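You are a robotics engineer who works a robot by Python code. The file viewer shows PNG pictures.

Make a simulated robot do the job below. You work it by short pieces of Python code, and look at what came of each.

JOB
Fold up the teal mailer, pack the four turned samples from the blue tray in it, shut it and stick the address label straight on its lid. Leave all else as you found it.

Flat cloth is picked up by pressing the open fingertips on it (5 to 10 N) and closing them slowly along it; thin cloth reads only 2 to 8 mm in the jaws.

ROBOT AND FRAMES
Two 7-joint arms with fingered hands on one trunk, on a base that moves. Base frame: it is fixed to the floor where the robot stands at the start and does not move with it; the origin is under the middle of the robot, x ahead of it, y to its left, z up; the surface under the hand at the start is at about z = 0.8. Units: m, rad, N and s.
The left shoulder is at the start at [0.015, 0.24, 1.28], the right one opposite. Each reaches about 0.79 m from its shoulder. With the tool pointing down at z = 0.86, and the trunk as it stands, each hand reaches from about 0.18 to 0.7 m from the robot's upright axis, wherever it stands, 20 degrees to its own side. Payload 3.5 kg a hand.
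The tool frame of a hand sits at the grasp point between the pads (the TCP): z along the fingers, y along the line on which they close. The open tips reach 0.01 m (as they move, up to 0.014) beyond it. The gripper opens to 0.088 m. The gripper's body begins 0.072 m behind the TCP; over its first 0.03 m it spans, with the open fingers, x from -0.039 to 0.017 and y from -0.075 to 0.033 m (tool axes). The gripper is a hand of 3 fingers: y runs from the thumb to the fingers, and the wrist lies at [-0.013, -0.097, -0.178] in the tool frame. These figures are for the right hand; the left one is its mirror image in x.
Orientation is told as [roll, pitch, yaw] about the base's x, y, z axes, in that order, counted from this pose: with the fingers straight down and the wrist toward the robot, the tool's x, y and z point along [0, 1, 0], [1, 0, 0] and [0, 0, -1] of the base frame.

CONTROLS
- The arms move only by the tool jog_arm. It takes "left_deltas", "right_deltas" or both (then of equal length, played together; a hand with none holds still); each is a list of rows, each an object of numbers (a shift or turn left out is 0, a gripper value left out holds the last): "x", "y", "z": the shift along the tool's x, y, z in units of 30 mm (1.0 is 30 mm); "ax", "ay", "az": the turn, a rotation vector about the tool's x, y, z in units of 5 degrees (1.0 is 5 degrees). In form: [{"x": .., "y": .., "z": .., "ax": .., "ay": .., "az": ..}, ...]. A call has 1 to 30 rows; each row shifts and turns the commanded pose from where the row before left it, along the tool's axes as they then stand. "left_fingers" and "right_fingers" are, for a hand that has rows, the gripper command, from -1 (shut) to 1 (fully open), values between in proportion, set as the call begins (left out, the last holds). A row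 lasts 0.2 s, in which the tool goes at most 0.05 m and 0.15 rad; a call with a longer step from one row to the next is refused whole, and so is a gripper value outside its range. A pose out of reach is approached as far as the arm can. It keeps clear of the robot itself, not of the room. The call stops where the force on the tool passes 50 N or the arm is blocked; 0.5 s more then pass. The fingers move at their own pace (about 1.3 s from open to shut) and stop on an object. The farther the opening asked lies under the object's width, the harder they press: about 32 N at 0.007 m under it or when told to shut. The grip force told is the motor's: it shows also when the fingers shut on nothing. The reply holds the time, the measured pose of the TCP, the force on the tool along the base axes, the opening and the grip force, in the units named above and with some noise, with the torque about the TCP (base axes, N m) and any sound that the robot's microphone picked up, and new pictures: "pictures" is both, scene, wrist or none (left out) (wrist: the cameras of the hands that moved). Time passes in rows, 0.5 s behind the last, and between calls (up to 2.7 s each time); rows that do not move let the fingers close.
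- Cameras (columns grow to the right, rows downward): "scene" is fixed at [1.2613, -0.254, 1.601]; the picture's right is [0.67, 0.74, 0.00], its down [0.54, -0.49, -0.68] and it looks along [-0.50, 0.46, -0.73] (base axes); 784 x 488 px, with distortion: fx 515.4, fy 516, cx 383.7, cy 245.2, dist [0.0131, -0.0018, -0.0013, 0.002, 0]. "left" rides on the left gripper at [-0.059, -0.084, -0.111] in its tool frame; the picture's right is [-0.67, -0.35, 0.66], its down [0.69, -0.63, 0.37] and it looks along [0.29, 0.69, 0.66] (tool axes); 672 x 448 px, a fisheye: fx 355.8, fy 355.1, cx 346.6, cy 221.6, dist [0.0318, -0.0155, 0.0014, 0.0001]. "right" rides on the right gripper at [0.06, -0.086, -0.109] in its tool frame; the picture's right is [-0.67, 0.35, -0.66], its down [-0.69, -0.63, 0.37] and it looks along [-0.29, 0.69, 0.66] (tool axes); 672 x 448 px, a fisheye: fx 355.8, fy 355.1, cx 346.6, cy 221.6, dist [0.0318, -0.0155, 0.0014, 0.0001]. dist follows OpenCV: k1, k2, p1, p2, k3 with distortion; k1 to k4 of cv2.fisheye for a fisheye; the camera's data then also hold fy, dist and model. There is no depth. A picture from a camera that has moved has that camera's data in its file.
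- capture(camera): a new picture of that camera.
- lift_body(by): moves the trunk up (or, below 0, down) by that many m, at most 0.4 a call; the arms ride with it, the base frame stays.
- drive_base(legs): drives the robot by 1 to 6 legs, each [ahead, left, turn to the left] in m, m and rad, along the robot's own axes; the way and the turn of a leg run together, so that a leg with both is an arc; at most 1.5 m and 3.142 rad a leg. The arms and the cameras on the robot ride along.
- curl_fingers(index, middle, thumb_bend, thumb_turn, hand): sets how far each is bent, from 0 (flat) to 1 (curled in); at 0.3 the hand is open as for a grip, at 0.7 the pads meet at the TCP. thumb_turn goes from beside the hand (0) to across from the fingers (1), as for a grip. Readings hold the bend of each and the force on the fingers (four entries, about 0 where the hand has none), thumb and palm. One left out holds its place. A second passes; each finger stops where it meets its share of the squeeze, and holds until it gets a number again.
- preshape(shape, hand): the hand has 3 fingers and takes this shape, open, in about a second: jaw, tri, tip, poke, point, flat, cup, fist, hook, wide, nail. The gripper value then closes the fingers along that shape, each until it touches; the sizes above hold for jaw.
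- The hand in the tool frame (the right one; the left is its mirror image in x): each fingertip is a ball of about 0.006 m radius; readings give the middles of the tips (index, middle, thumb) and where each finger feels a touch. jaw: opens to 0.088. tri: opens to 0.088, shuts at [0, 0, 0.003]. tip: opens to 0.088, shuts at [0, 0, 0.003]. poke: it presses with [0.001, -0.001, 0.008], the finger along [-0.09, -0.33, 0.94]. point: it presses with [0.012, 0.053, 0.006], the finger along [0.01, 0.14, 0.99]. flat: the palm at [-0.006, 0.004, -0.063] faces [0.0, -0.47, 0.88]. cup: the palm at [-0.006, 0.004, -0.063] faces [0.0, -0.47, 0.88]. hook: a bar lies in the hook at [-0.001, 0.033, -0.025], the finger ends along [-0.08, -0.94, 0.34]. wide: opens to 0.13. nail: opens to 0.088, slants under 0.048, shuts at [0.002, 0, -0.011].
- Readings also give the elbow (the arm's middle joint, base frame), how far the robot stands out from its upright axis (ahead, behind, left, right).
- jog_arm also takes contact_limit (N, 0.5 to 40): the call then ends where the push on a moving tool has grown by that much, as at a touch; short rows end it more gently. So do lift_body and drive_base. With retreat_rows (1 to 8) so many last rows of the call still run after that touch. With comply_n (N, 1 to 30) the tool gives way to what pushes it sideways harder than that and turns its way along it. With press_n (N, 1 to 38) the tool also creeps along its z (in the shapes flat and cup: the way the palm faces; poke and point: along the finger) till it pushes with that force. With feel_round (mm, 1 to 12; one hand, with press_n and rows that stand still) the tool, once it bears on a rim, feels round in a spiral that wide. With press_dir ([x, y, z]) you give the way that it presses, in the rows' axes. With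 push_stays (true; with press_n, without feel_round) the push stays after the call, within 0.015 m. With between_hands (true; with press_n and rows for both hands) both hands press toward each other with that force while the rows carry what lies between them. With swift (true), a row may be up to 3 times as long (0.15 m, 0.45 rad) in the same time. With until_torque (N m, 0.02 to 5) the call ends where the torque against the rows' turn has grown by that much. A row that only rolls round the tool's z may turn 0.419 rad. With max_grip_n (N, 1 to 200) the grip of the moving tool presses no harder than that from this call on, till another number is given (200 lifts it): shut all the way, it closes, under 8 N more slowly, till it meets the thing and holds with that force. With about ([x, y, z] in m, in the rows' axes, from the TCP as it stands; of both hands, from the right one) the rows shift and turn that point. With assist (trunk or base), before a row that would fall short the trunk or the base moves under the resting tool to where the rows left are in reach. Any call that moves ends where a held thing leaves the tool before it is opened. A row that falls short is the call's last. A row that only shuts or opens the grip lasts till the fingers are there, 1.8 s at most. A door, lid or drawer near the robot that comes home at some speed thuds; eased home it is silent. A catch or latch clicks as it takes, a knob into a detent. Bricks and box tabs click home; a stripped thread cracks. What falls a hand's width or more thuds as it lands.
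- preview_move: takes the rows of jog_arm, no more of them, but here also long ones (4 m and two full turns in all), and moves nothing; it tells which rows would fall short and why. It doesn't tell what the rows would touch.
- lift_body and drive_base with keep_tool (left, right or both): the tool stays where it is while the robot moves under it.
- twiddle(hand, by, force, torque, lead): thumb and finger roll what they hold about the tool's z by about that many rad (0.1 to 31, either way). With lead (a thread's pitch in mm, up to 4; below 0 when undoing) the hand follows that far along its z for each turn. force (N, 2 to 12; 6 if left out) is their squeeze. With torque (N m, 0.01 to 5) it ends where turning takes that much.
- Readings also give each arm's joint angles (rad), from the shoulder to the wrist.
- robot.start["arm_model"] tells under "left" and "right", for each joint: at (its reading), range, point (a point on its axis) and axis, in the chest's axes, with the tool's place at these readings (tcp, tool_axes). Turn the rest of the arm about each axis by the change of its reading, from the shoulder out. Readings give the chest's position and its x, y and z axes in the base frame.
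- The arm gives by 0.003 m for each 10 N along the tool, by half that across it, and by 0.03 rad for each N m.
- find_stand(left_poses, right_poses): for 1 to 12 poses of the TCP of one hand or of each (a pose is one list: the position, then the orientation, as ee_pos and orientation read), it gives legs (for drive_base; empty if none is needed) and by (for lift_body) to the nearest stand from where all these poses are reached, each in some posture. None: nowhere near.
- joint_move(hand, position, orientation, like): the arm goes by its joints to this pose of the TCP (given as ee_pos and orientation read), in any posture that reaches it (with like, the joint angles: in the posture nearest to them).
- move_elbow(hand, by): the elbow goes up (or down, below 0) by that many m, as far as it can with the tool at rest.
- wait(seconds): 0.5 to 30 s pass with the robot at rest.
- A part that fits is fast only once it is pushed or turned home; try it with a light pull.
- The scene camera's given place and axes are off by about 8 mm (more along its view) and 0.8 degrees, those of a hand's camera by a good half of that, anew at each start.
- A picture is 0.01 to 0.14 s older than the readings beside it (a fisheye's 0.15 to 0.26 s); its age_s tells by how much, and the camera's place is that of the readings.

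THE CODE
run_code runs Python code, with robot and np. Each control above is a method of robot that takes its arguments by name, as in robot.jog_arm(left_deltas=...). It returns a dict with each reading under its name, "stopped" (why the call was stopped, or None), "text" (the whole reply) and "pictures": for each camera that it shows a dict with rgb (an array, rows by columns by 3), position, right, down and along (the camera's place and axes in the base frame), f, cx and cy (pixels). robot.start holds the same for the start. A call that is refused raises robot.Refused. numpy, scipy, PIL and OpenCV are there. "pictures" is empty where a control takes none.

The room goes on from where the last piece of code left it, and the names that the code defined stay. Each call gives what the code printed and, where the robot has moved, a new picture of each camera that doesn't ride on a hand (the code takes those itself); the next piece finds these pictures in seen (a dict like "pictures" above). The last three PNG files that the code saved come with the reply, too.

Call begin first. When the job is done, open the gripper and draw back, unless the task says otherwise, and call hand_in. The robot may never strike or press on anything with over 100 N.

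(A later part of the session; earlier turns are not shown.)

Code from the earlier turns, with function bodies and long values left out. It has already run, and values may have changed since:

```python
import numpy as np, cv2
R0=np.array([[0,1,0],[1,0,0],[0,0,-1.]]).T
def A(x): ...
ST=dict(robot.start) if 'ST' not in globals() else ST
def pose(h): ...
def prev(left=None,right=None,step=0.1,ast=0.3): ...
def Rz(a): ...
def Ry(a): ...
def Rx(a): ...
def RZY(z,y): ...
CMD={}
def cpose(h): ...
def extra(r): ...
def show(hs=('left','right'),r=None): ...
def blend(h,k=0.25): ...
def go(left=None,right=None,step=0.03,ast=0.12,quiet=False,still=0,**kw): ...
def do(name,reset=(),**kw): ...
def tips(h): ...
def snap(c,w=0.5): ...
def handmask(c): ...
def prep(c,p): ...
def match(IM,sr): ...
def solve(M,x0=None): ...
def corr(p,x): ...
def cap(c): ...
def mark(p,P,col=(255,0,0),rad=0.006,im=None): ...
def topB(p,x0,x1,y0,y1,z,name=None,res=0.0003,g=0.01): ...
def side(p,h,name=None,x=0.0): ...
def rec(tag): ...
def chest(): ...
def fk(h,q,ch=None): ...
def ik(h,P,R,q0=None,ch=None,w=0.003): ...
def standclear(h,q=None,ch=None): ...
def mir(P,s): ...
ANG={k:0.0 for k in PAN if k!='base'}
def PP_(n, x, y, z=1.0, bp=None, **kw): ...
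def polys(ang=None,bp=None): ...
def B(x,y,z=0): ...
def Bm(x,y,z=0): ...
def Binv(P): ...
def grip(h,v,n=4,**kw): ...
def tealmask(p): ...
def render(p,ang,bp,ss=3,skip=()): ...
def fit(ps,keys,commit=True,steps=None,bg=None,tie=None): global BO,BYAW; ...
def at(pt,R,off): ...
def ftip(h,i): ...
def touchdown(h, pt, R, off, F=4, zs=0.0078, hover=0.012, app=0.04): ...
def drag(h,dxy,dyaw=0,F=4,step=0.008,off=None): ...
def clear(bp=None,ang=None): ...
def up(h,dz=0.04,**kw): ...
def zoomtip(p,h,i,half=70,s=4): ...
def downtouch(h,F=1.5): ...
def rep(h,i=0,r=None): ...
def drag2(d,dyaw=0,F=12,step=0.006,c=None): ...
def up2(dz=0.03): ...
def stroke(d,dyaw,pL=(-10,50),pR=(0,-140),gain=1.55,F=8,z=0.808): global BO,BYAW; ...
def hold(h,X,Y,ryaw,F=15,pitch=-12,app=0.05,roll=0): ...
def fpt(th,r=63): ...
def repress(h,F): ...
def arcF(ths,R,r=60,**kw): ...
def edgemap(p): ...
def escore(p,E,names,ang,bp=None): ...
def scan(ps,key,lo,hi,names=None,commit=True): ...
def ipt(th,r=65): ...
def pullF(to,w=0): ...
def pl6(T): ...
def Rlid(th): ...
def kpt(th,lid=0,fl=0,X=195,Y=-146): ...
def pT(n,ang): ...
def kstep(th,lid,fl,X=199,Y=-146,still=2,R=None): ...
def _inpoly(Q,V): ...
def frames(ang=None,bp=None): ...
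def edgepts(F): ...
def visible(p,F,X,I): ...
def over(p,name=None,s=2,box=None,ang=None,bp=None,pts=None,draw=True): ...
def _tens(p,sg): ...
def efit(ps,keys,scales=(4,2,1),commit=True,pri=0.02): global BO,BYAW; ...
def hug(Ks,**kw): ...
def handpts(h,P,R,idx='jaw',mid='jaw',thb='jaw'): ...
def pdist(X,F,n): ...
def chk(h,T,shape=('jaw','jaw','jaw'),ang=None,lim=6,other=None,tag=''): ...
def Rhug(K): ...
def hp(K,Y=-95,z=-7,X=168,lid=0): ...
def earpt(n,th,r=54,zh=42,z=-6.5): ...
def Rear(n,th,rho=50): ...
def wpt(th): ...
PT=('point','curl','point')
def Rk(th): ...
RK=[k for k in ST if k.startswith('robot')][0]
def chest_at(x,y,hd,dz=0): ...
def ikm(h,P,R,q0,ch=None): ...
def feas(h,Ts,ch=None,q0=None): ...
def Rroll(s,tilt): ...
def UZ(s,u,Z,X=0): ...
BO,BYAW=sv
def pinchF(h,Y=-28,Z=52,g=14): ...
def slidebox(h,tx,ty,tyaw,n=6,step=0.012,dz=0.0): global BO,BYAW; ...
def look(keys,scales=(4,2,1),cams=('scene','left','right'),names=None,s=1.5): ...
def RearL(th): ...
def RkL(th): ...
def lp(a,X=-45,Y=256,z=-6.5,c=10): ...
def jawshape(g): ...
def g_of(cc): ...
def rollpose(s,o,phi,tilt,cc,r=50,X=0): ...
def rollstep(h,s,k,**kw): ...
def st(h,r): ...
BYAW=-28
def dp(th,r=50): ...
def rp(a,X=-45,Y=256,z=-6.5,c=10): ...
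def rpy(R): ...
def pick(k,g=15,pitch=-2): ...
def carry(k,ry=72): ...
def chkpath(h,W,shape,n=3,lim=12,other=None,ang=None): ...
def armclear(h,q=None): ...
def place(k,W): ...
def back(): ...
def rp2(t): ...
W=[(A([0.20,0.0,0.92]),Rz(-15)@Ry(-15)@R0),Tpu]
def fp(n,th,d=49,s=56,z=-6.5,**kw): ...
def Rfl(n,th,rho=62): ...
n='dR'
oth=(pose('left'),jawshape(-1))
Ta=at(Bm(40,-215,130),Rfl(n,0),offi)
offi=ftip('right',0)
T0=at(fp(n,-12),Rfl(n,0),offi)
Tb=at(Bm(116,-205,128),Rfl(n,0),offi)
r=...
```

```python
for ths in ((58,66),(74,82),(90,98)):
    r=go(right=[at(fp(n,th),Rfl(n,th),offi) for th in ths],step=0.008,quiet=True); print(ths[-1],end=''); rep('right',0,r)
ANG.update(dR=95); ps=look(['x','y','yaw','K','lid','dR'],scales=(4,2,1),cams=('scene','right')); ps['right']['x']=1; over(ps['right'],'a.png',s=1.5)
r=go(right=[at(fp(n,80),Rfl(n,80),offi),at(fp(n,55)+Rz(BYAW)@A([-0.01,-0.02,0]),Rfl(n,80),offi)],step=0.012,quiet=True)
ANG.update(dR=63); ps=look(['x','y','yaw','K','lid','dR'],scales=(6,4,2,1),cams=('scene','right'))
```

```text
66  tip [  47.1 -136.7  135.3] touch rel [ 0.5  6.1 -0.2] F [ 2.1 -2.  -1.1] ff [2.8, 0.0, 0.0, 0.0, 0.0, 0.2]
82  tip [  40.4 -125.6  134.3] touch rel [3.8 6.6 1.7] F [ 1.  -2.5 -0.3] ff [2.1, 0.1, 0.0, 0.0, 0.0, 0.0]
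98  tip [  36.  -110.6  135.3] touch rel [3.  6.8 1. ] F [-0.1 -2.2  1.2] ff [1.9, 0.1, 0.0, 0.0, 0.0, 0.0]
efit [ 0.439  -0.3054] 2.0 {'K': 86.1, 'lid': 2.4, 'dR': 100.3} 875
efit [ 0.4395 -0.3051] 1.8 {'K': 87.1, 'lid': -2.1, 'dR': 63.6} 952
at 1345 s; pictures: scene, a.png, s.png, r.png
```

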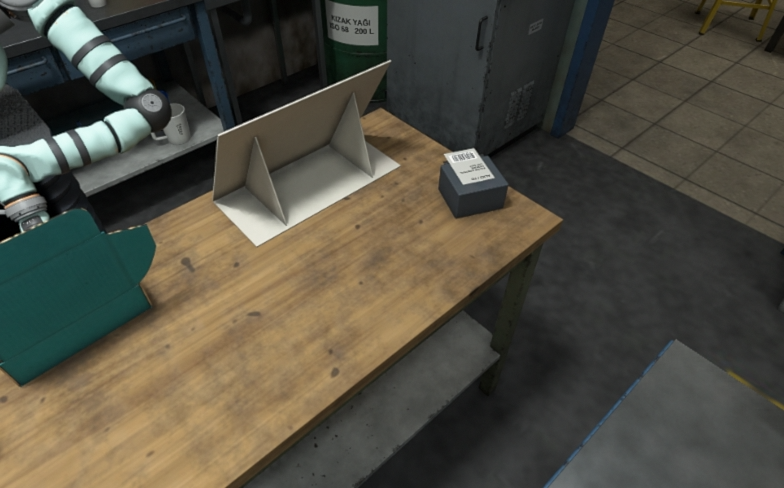

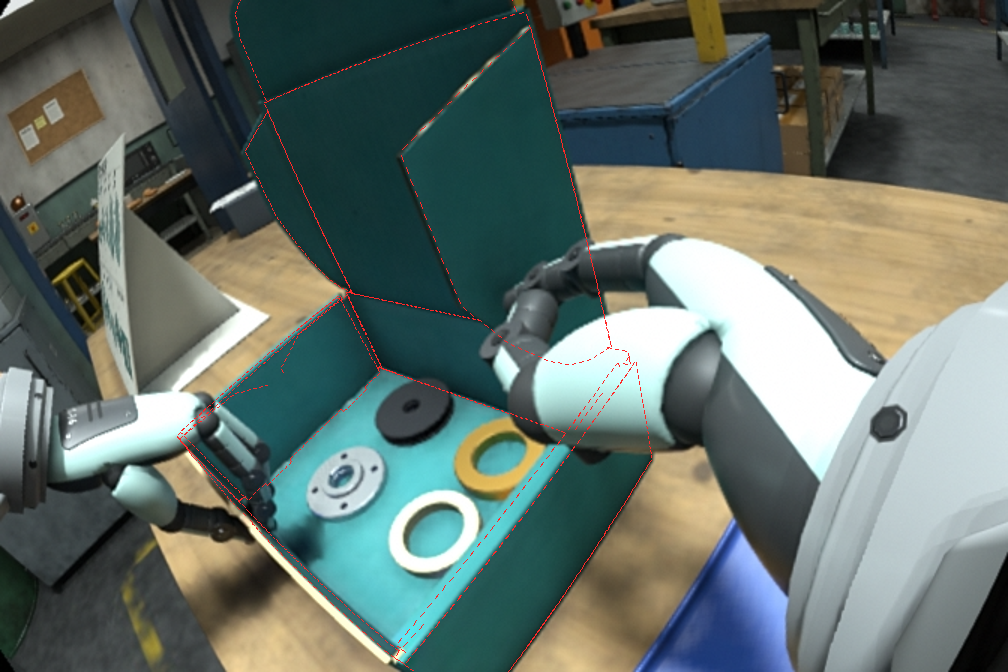

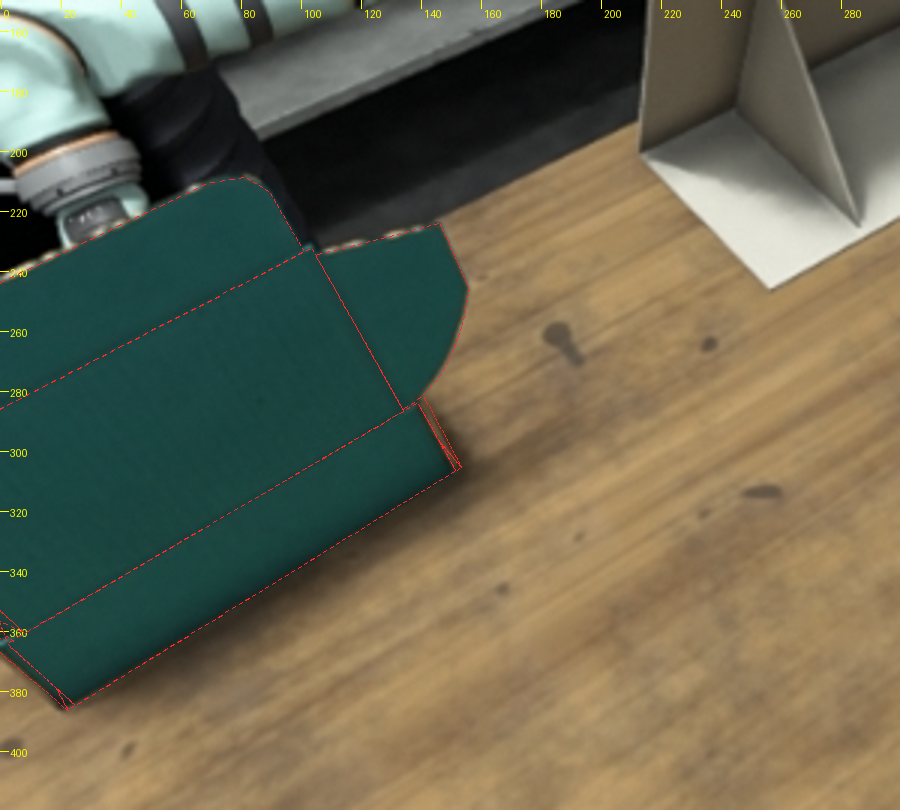

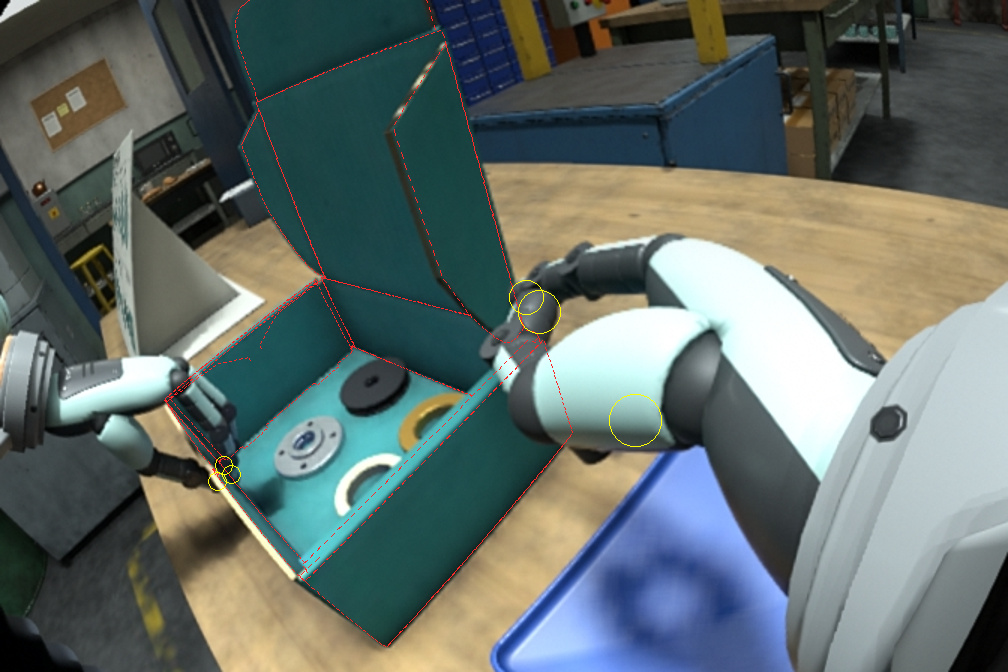

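```python
r=go(right=(A([0.40,-0.60,0.93]),Rz(25)@Rx(30)@Ry(-10)@R0),step=0.025,quiet=True)
r=slidebox('left',0.43,-0.313,12,n=2)
grip('left',-0.4,5); up('left',0.06,step=0.02,quiet=True)
do('preshape',shape='point',hand='left'); do('preshape',shape='jaw',hand='right'); grip('right',-0.1,3)
ps=look(['x','y','yaw','F','K','lid'],scales=(6,4,2,1))
offl=ftip('left',0); print(offl); n='dL'
def RfL(th): return Rz(BYAW-np.interp(th,[0,50,100],[8,8,-5]))@Rx(-55)@R0
T0=at(fp(n,-12),RfL(0),offl); Ta=at(Bm(20,200,135),RfL(0),offl); Tb=at(Bm(112,195,128),RfL(0),offl); Tm=(Bm(-70,140,125),Rz(BYAW-5)@Rx(-30)@R0)
chkpath('left',[Tm,Ta,Tb,T0],PT)
for th in (0,25,50,75,100): chk('left',at(fp(n,th),RfL(th),offl),PT,ang={n:th},tag=th,lim=8)
W=[Tm,Ta,Tb,T0]+[at(fp(n,th),RfL(th),offl) for th in (25,50,75,100)]
r=prev(left=W); print(feas('left',W))
```

```text
left p [0.3478, -0.3068, 0.8487] o [ 0.3 -4.4  6.2] F [1.2, -0.2, -0.1] T [0.0, -0.01, -0.02] op 0.0 gf 28.0 ff [15.7, 11.1, 0.0, 0.1, 26.3, 0.0] elb [0.1958, -0.0266, 0.9796]
efit [ 0.4309 -0.3195] 8.0 {'F': 84.9, 'K': 87.3, 'lid': -2.0} 1524
[-0.0113  0.0532 -0.0003]
{'thumb3-dL': (1, 3), 'index0-dL': (11, 3), 'index1-dL': (10, 3), 'index2-dL': (11, 3)}
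0 {'index0-dL': 7, 'index1-dL': 0, 'index2-dL': 0}
25 {'index1-dL': 5, 'index2-dL': 0}
50 {'index2-dL': 0}
75 {'index2-dL': 0}
100 {'index2-dL': 0}
every row is in reach
left fingertips at the last pose, as now bent (base frame): [[0.452, -0.208, 0.933], [0.383, -0.173, 0.945], [0.422, -0.199, 0.949]]
0/0.13j4/s17 0/0.45j4/s6 0/0.78j4/s1 0/0.72j4/s4 0/0.60j4/s6 0/0.53j4/s8 0/0.42j4/s12 0/0.37j4/s15
at 1357 s; pictures: scene, s.png, l.png, r.png
```

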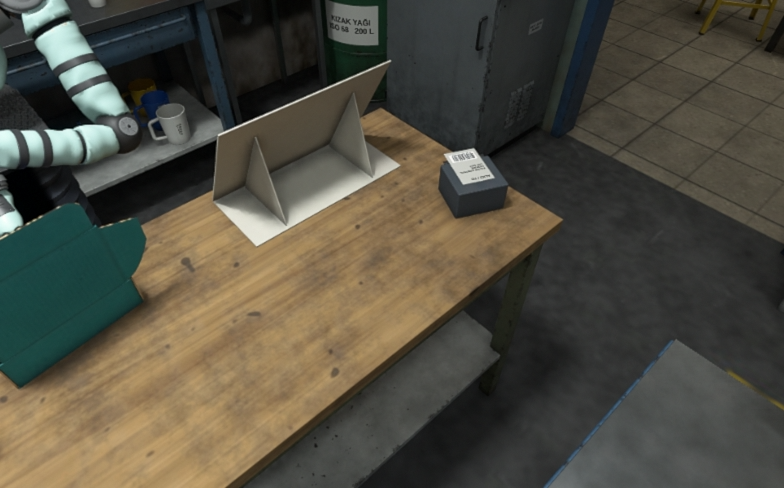

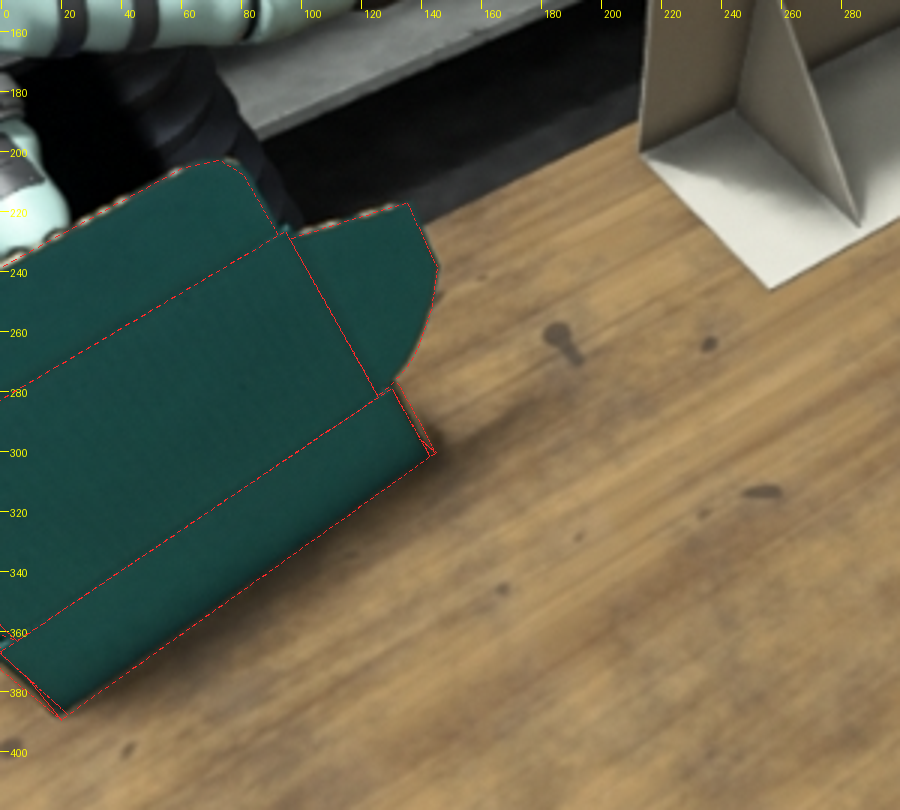

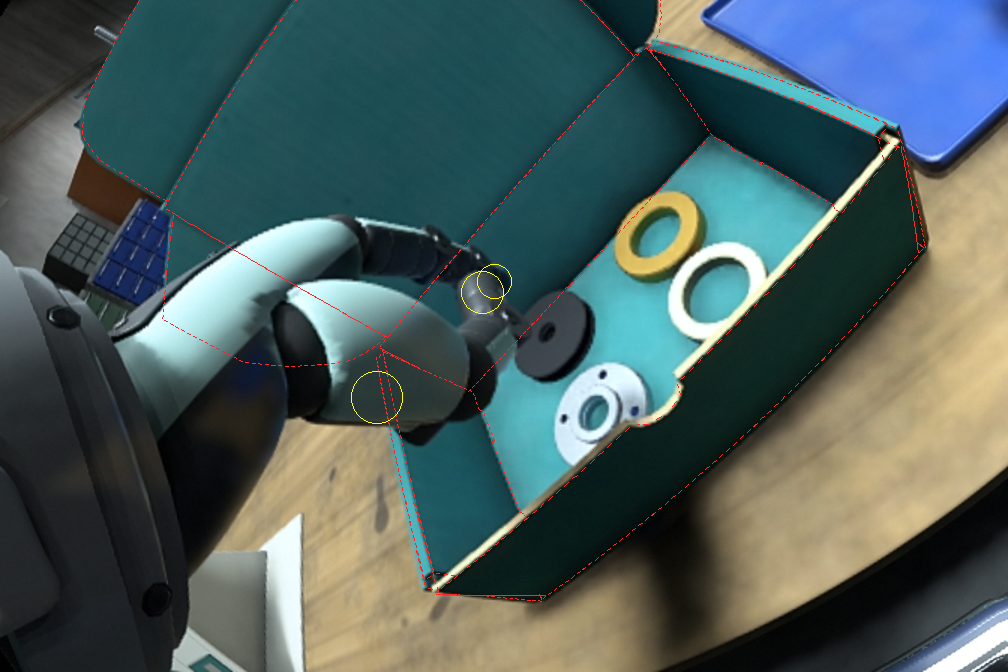

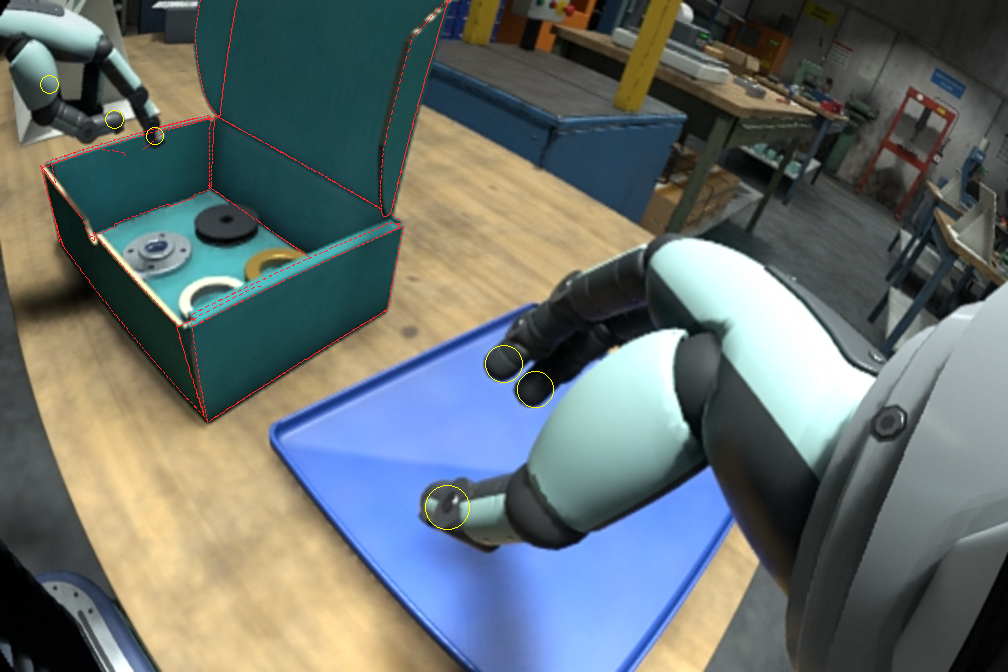

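```python
Tm=(A([0.33,-0.14,0.93]),Rz(0)@Rx(-35)@Ry(-10)@R0)
r=prev(left=Tm); r=go(left=Tm,step=0.025); print(standclear('left'))
Rp=Rz(BYAW)@Ry(-4)@R0; Tpu=(PP_('F',-77.5-48,-26,1)+[0,0,0.06],Rp)
r=prev(right=Tpu); chkpath('right',[Tpu],jawshape(-0.1),n=6,other=(pose('left'),PT))
if 'every row' in r['text']:
    r=go(right=Tpu,step=0.025); ps=look(['x','y','yaw','F'],scales=(2,1))
    pinchF('right',-26,Z=48,g=28)
    r=slidebox('right',0.432,-0.313,27,n=3)
    BYAW=23; ps=look(['x','y','yaw','F','K','lid'],scales=(6,4,2,1))
```

```text
every row is in reach
left fingertips at the last pose, as now bent (base frame): [[0.382, -0.143, 0.943], [0.316, -0.107, 0.963], [0.352, -0.137, 0.96]]
left p [0.3308, -0.1393, 0.9296] o [-35.5  -8.4   5.8] F [0.6, -0.5, -0.3] T [-0.01, 0.0, -0.04] op 0.0 gf 0.0 ff [0.0, 0.0, 0.0, 0.0, 0.0, 0.0] elb [0.0756, 0.2112, 1.1146]
0.131
every row is in reach
right fingertips at the last pose, as now bent (base frame): [[0.377, -0.348, 0.907], [0.38, -0.362, 0.907], [0.326, -0.36, 0.904]]
{}
right p [0.3528, -0.3563, 0.9078] o [-0.1 -3.7  7.8] F [0.5, -0.2, 0.9] T [-0.04, -0.01, 0.0] op 0.0396 gf 0.1 ff [0.0, 0.0, 0.0, 0.0, 0.0, 0.0] elb [0.2612, -0.6714, 1.0893]
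efit [ 0.4304 -0.32  ] 7.7 {'F': 85.9} 1505
right p [0.3518, -0.3572, 0.848] o [ 0.1 -3.9  7.7] F [1.6, 0.7, -0.9] T [0.01, -0.04, -0.01] op 0.0001 gf 28.1 ff [20.5, 7.6, 0.0, 0.0, 26.3, 0.1] elb [0.2491, -0.6689, 1.0663]
right p [0.3703, -0.3721, 0.8486] o [-0.3 -4.1 27.1] F [-1.0, 1.2, 0.2] T [0.02, -0.06, -0.07] op 0.0001 gf 28.1 ff [22.0, 4.0, 0.0, 0.1, 26.7, 0.0] elb [0.2575, -0.7028, 1.1124]
efit [ 0.4407 -0.3267] 14.1 {'F': 87.2, 'K': 88.3, 'lid': -2.9} 1223
at 1369 s; pictures: scene, s.png, l.png, r.png
```

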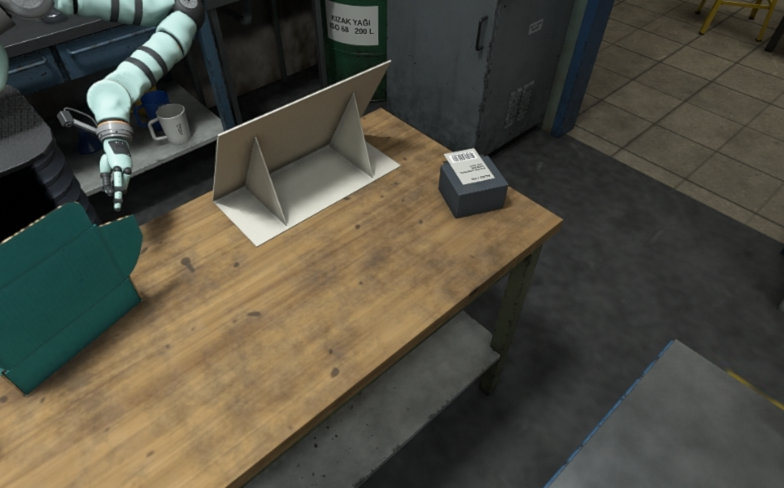

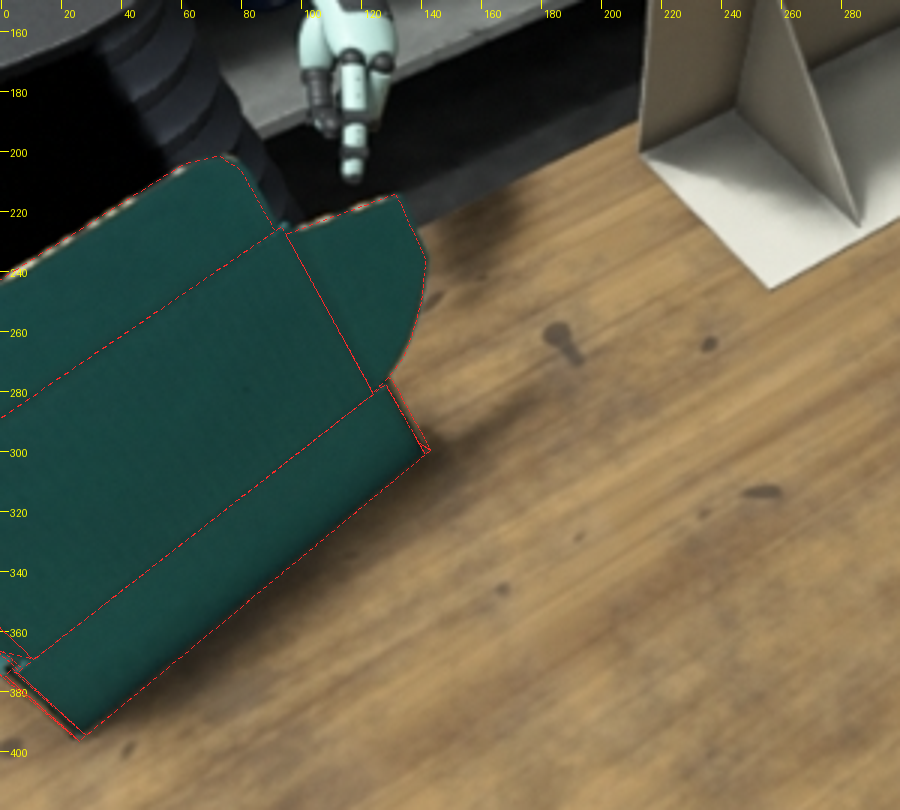

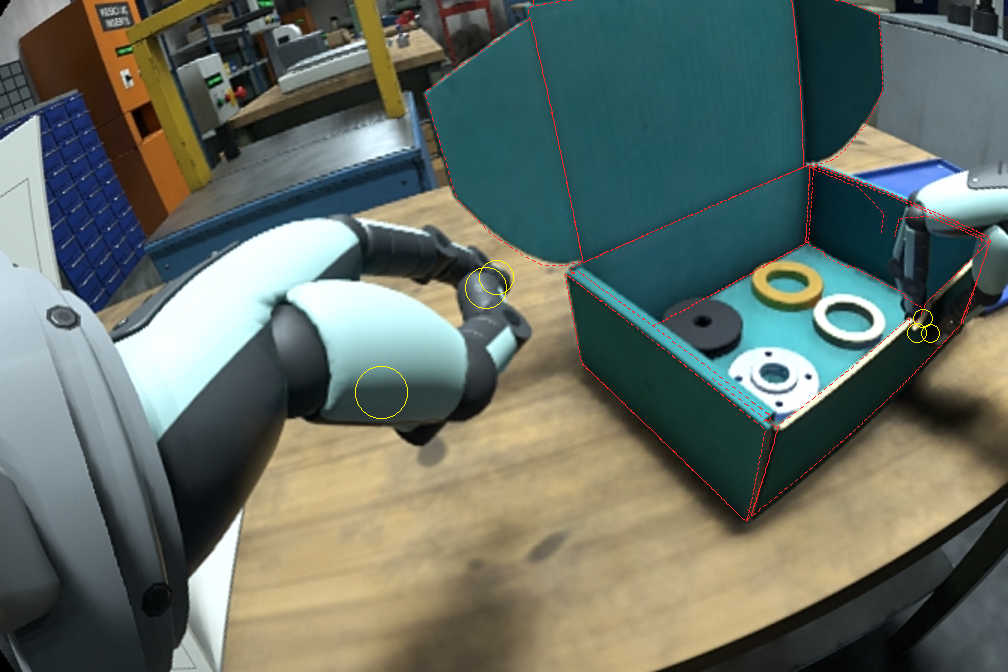

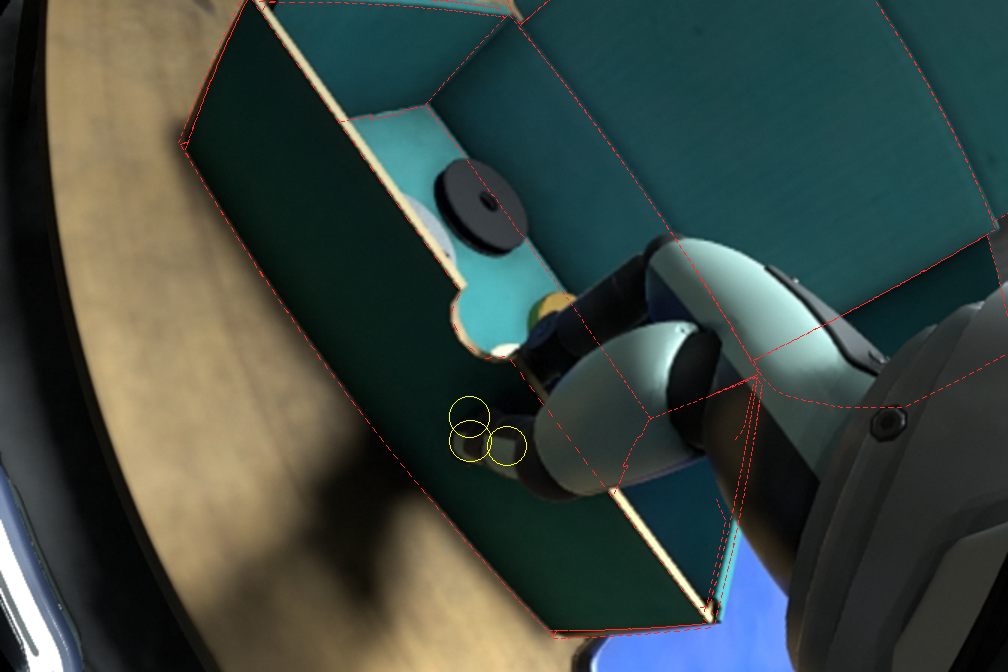

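```python
P,R=cpose('right'); T=(P+[-0.032,0.006,0],R); r=prev(right=T)
r=go(right=T,step=0.008); BO=BO+[-0.03,0.004,0]
ps=look(['x','y','yaw','F','K','lid'],scales=(6,4,2,1),cams=('scene','left'))
offl=ftip('left',0); oth=(pose('right'),jawshape(-1))
T0=at(fp(n,-13),RfL(0),offl); Ta=at(Bm(20,205,135),RfL(0),offl); Tb=at(Bm(114,200,128),RfL(0),offl)
chkpath('left',[Ta,Tb,T0],PT,other=oth)
W=[Ta,Tb,T0]+[at(fp(n,th),RfL(th),offl) for th in (25,50,75,100)]; chk('left',W[-1],PT,ang={n:100},other=oth,lim=30)
r=prev(left=W); print(feas('left',W))
```

```text
every row is in reach
right fingertips at the last pose, as now bent (base frame): [[0.341, -0.36, 0.845], [0.346, -0.374, 0.847], [0.334, -0.367, 0.846]]
right p [0.3399, -0.3672, 0.8484] o [-0.3 -4.1 27.1] F [1.3, 0.6, -0.3] T [0.02, -0.05, -0.11] op 0.0001 gf 28.0 ff [23.9, 4.1, 0.0, 0.1, 26.5, 0.0] elb [0.2518, -0.7016, 1.1029]
efit [ 0.411  -0.3245] 12.3 {'F': 88.7, 'K': 87.7, 'lid': -3.5} 1023
{'thumb3-dL': (0, 2), 'index0-dL': (12, 2), 'index1-dL': (10, 2), 'index2-dL': (11, 2)}
 {'index0-dL': 28, 'index1-dL': 10, 'index2-dL': 0, 'thumb3-dL': 22}
every row is in reach
left fingertips at the last pose, as now bent (base frame): [[0.424, -0.212, 0.934], [0.353, -0.182, 0.946], [0.394, -0.205, 0.95]]
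0/0.28j4/s9 0/0.59j4/s3 0/0.54j4/s6 0/0.43j4/s9 0/0.37j4/s11 0/0.28j4/s14 0/0.26j4/s16
at 1371 s; pictures: scene, s.png, l.png
```

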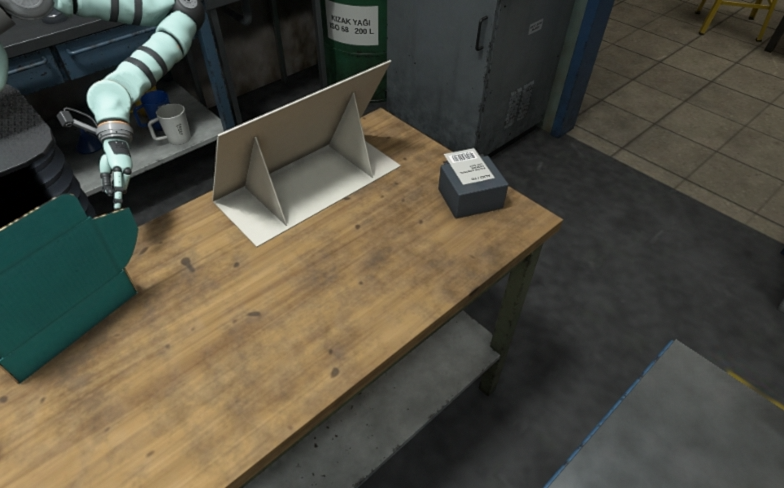

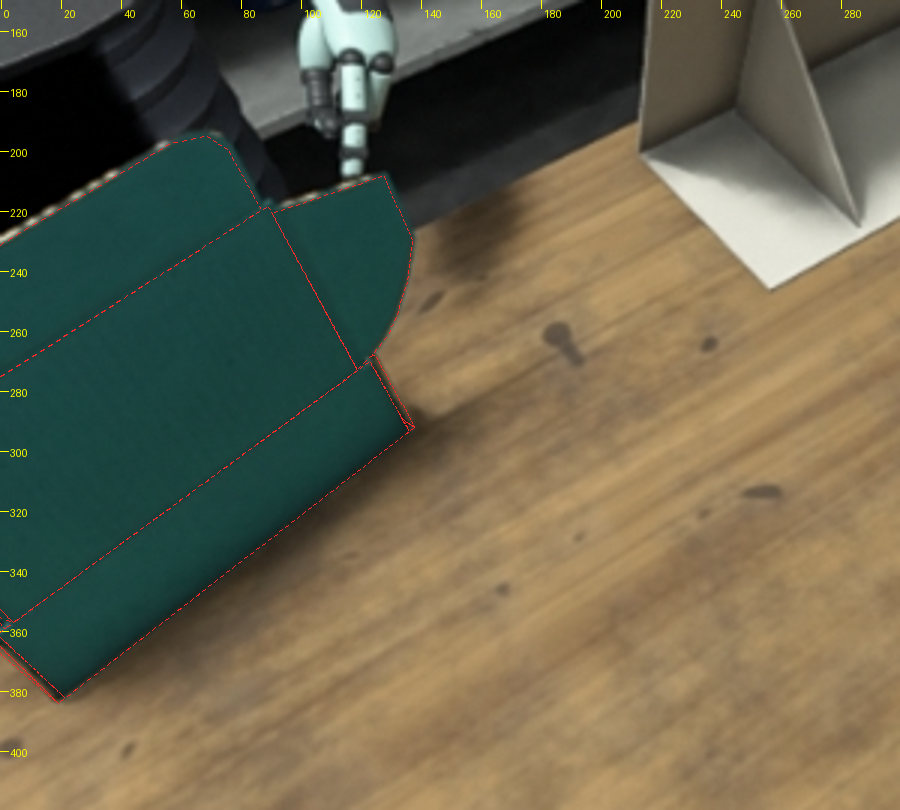

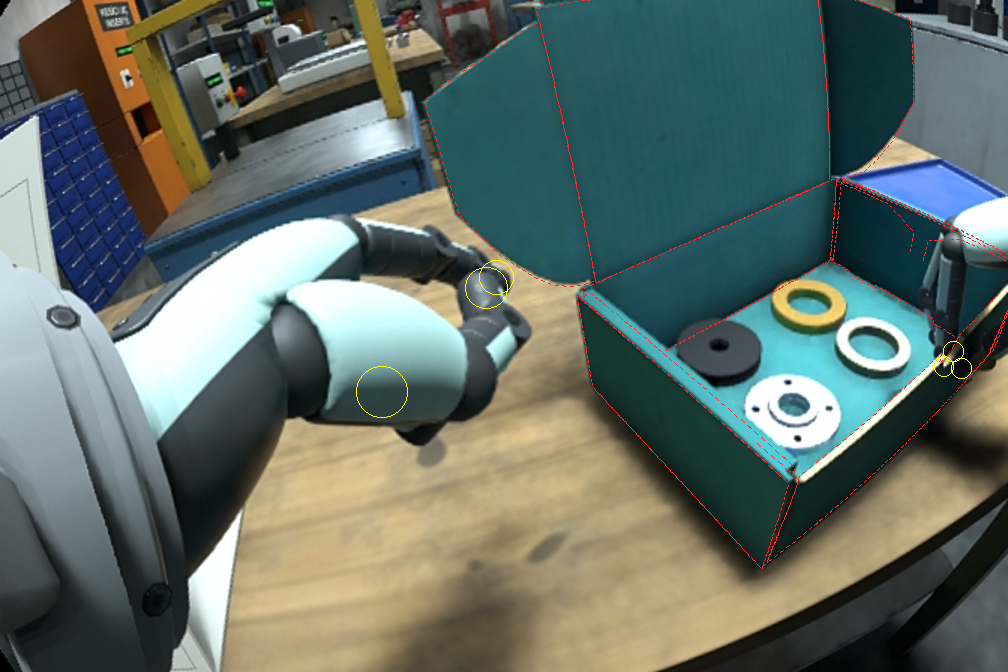

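```python
Ta=at(Bm(25,192,133),RfL(0),offl); Tb=at(Bm(107,187,128),RfL(0),offl); T0=at(fp(n,-10),RfL(0),offl)
chkpath('left',[Ta,Tb,T0],PT,other=oth)
r=go(left=Ta,step=0.02,quiet=True); print(standclear('left'))
r=go(left=at(Bm(75,189,130),RfL(0),offl),step=0.015,quiet=True); print(standclear('left'))
r=go(left=[Tb,T0],step=0.012); print(standclear('left'))
for ths in ((0,10),(20,30),(40,50)):
    r=go(left=[at(fp(n,th),RfL(th),offl) for th in ths],step=0.008,quiet=True); print(ths[-1],end=''); rep('left',0,r)
ANG.update(dL=35,lid=2,K=89); ps=look(['x','y','yaw','K','lid','dL'],scales=(6,4,2,1),cams=('scene','left'))
```

```text
{'index1-dL': (8, 2), 'index2-dL': (9, 2), 'thumb3-dL': (3, 2), 'index0-dL': (10, 2)}
0.091
0.058
left p [0.4251, -0.1497, 0.9193] o [-54.8  -0.2   4.5] F [0.4, 0.2, -0.4] T [0.01, -0.01, -0.02] op 0.0 gf 0.1 ff [0.0, 0.0, 0.0, 0.0, 0.1, 0.0] elb [0.1323, 0.1927, 1.1173]
0.069
10  tip [ 84.3 156.9 128.7] touch rel [-8.7 17.9 12.8] F [ 0.5  0.9 -0.8] ff [0.9, 0.0, 0.1, 0.2, 0.0, 0.0]
30  tip [ 69.5 156.1 130.4] touch rel [-4.6 -1.6  0.4] F [ 1.5  1.2 -0.1] ff [2.1, 0.0, 0.0, 0.0, 0.0, 0.0]
50  tip [ 54.  148.1 134. ] touch rel [-3.1 -1.2 -1.7] F [ 2.6  2.4 -0.3] ff [2.6, 0.0, 0.1, 0.0, 0.0, 0.1]
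efit [ 0.4091 -0.322 ] 16.5 {'K': 91.6, 'lid': 7.6, 'dL': 36.0} 857
at 1380 s; pictures: scene, s.png, l.png
```

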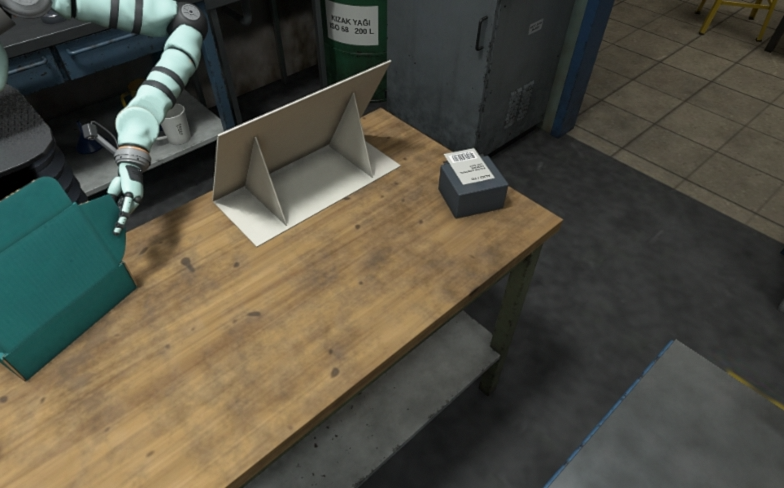

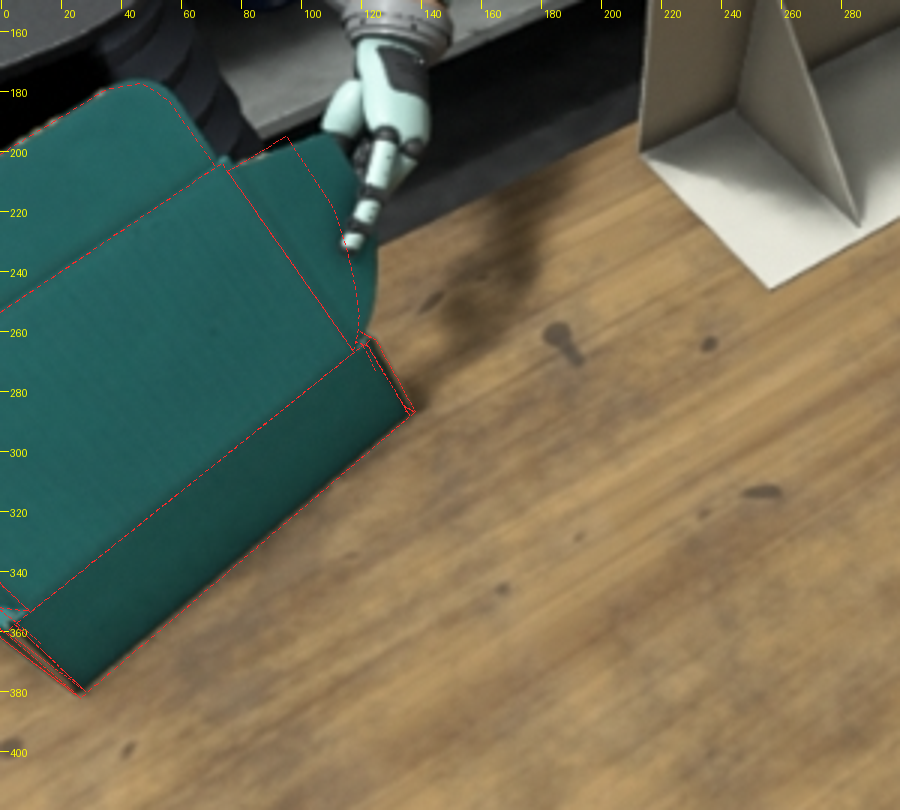

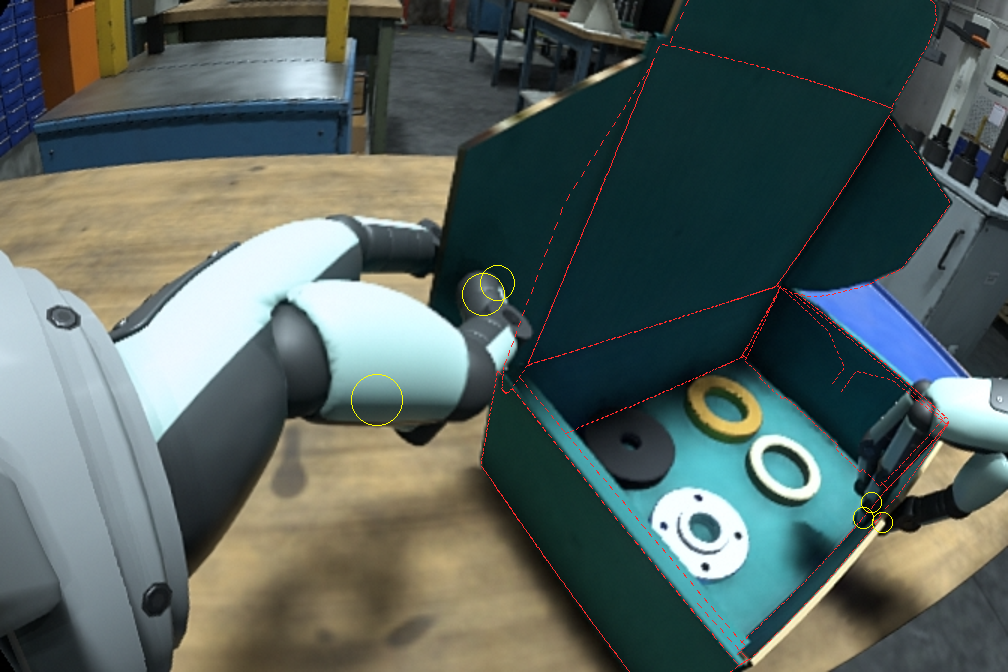

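```python
ANG['dL']=10; efit([ps['scene'],ps['left']],['x','y','yaw','K','lid','dL'],scales=(4,2,1))
print(Binv(tips('left')[0])*1000, Binv(fp(n,ANG['dL']))*1000)
for i in range(3):
    th0=ANG['dL']
    r=go(left=[at(fp(n,th,d=49,s=52),RfL(th),offl) for th in (th0+6,th0+14)],step=0.005,quiet=True); rep('left',0,r)
    ANG['dL']=th0+10; ps=look(['x','y','yaw','K','lid','dL'],scales=(4,2,1),cams=('scene','left'))
    if ANG['lid']>16: break
```

```text
efit [ 0.4091 -0.322 ] 16.5 {'K': 91.6, 'lid': 7.6, 'dL': 11.0} 907
[ 64.9926 140.1174 133.3842] [ 64.4699 157.5308 128.9237]
  tip [ 53.9 158.2 121.5] touch rel [-5.7 -0.8  0.8] F [0.2 1.8 0.5] ff [1.8, 0.1, 0.0, 0.1, 0.0, 0.0]
efit [ 0.4042 -0.3144] 23.8 {'K': 93.2, 'lid': 1.6, 'dL': 4.7} 909
  tip [ 60.8 158.9 125. ] touch rel [-4.6 -2.3 -0.4] F [0.9 0.9 1.4] ff [1.2, 0.0, 0.1, 0.0, 0.0, 0.1]
efit [ 0.3976 -0.31  ] 27.7 {'K': 92.3, 'lid': 2.3, 'dL': 6.0} 1030
  tip [ 59.8 158.3 123.1] touch rel [-3.1 -1.6  0.2] F [ 1.4 -0.4  0.7] ff [1.7, 0.1, 0.0, 0.0, 0.0, 0.0]
efit [ 0.3942 -0.3063] 31.6 {'K': 92.3, 'lid': 2.4, 'dL': 7.9} 1013
at 1386 s; pictures: scene, s.png, l.png
```

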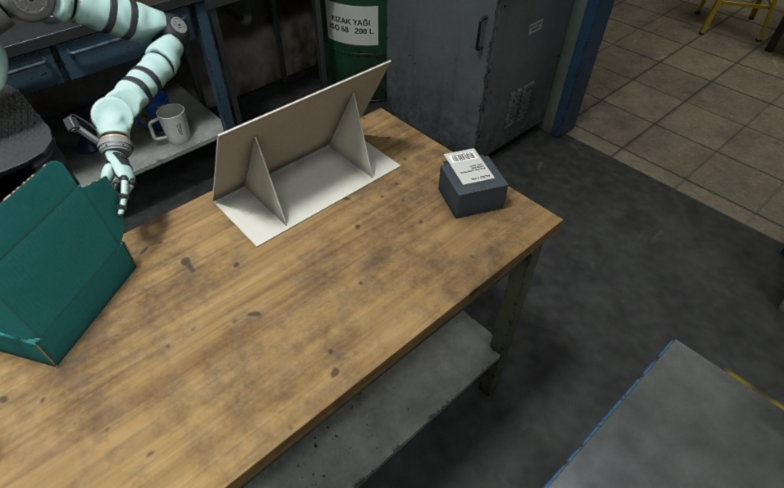

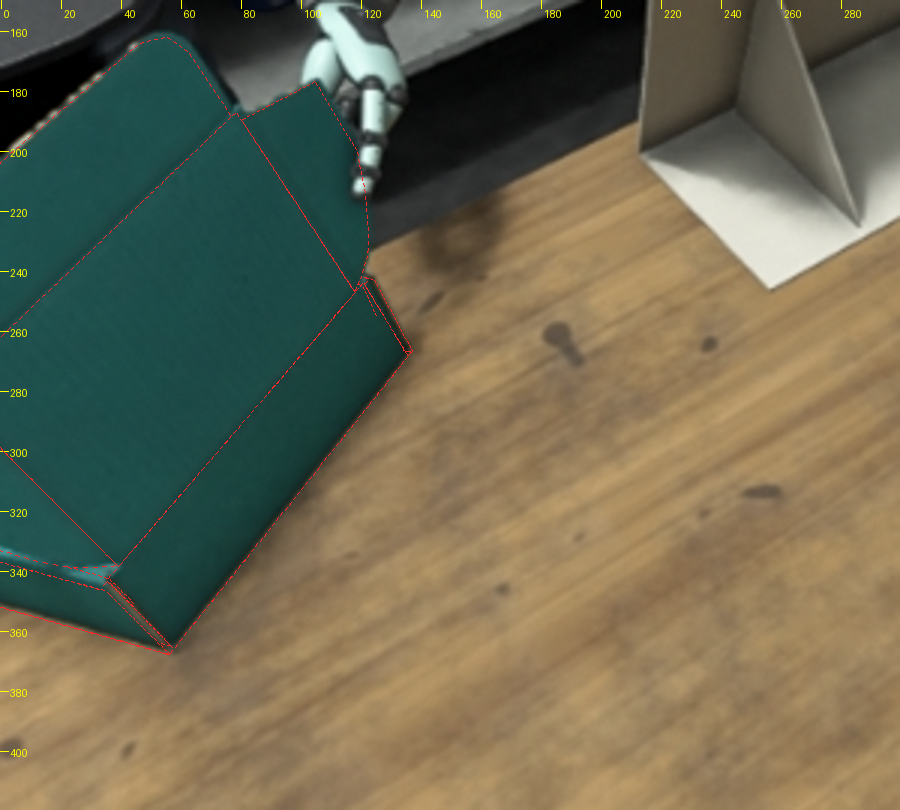

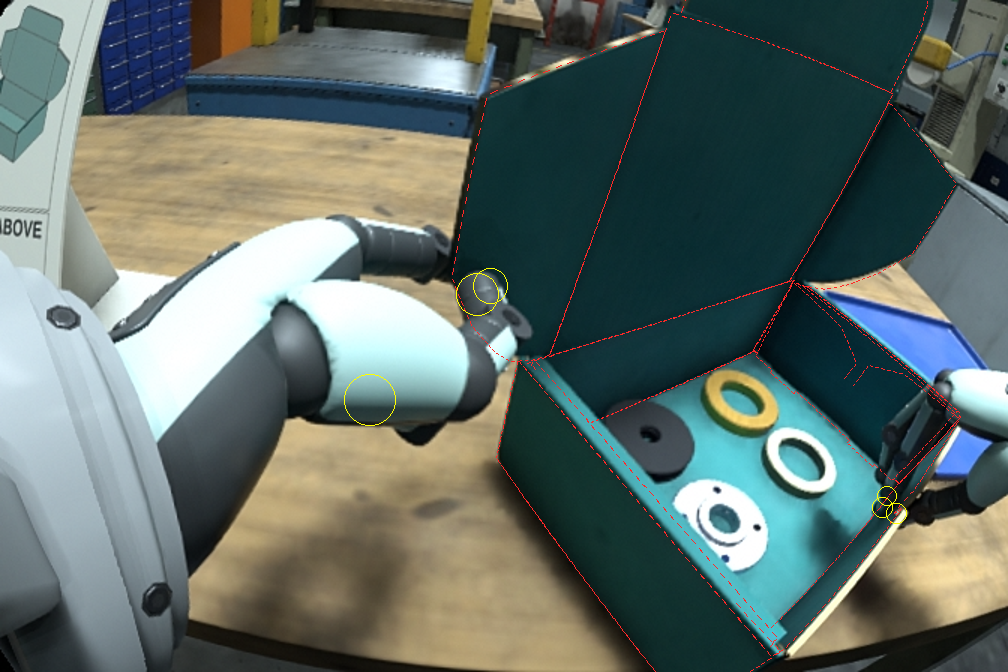

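```python
P,R=pose('right'); CMD['right']=(P,R); r=go(right=(P,R),still=7,press_n=15,press_dir=(R.T@A([0,0,-1.])).tolist(),push_stays=True)
def RfL(th): return Rz(BYAW-np.interp(th,[0,50,100],[14,14,12]))@Rx(-55)@R0
for i in range(3):
    th0=ANG['dL']
    r=go(left=[at(fp(n,th,d=49,s=54),RfL(th),offl) for th in (th0+8,th0+18)],step=0.005,quiet=True); rep('left',0,r)
    ANG['dL']=th0+10; ps=look(['x','y','yaw','K','lid','dL'],scales=(4,2,1),cams=('scene','left'))
    if ANG['lid']>16 or BYAW>37: break
show('right')
```

```text
right p [0.3403, -0.3654, 0.847] o [-0.3 -4.4 27.1] F [1.1, -4.0, 16.3] T [-0.02, 0.02, -0.07] op 0.0001 gf 27.6 ff [23.7, 4.5, 0.0, 0.0, 28.9, 0.0] elb [0.2481, -0.6996, 1.1001]
  tip [ 56.2 156.4 125.8] touch rel [-3.4 -0.6 -0.8] F [ 3.4 -0.6 -0.4] ff [2.8, 0.0, 0.0, 0.1, 0.0, 0.0]
efit [ 0.3927 -0.3059] 31.6 {'K': 90.7, 'lid': 9.6, 'dL': 22.0} 1079
  tip [ 41.9 150.7 122.9] touch rel [-3.8 -2.6 -1. ] F [ 2.2  0.  -0.1] ff [2.7, 0.0, 0.1, 0.0, 0.1, 0.1]
efit [ 0.3937 -0.3058] 31.8 {'K': 91.0, 'lid': 11.6, 'dL': 37.4} 1113
  tip [ 26.6 144.2 117.7] touch rel [-2.  -4.9 -0.6] F [2.4 0.4 0.7] ff [2.3, 0.0, 0.0, 0.0, 0.0, 0.1]
efit [ 0.3934 -0.3056] 31.8 {'K': 90.7, 'lid': 12.0, 'dL': 57.3} 981
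right p [0.3405, -0.3655, 0.8471] o [-0.5 -4.4 27.2] F [1.9, -4.1, 14.2] T [0.0, 0.03, 0.03] op 0.0001 gf 27.4 ff [22.5, 4.5, 0.0, 0.1, 28.1, 0.0] elb [0.2481, -0.6996, 1.1001]
at 1394 s; pictures: scene, s.png, l.png
```

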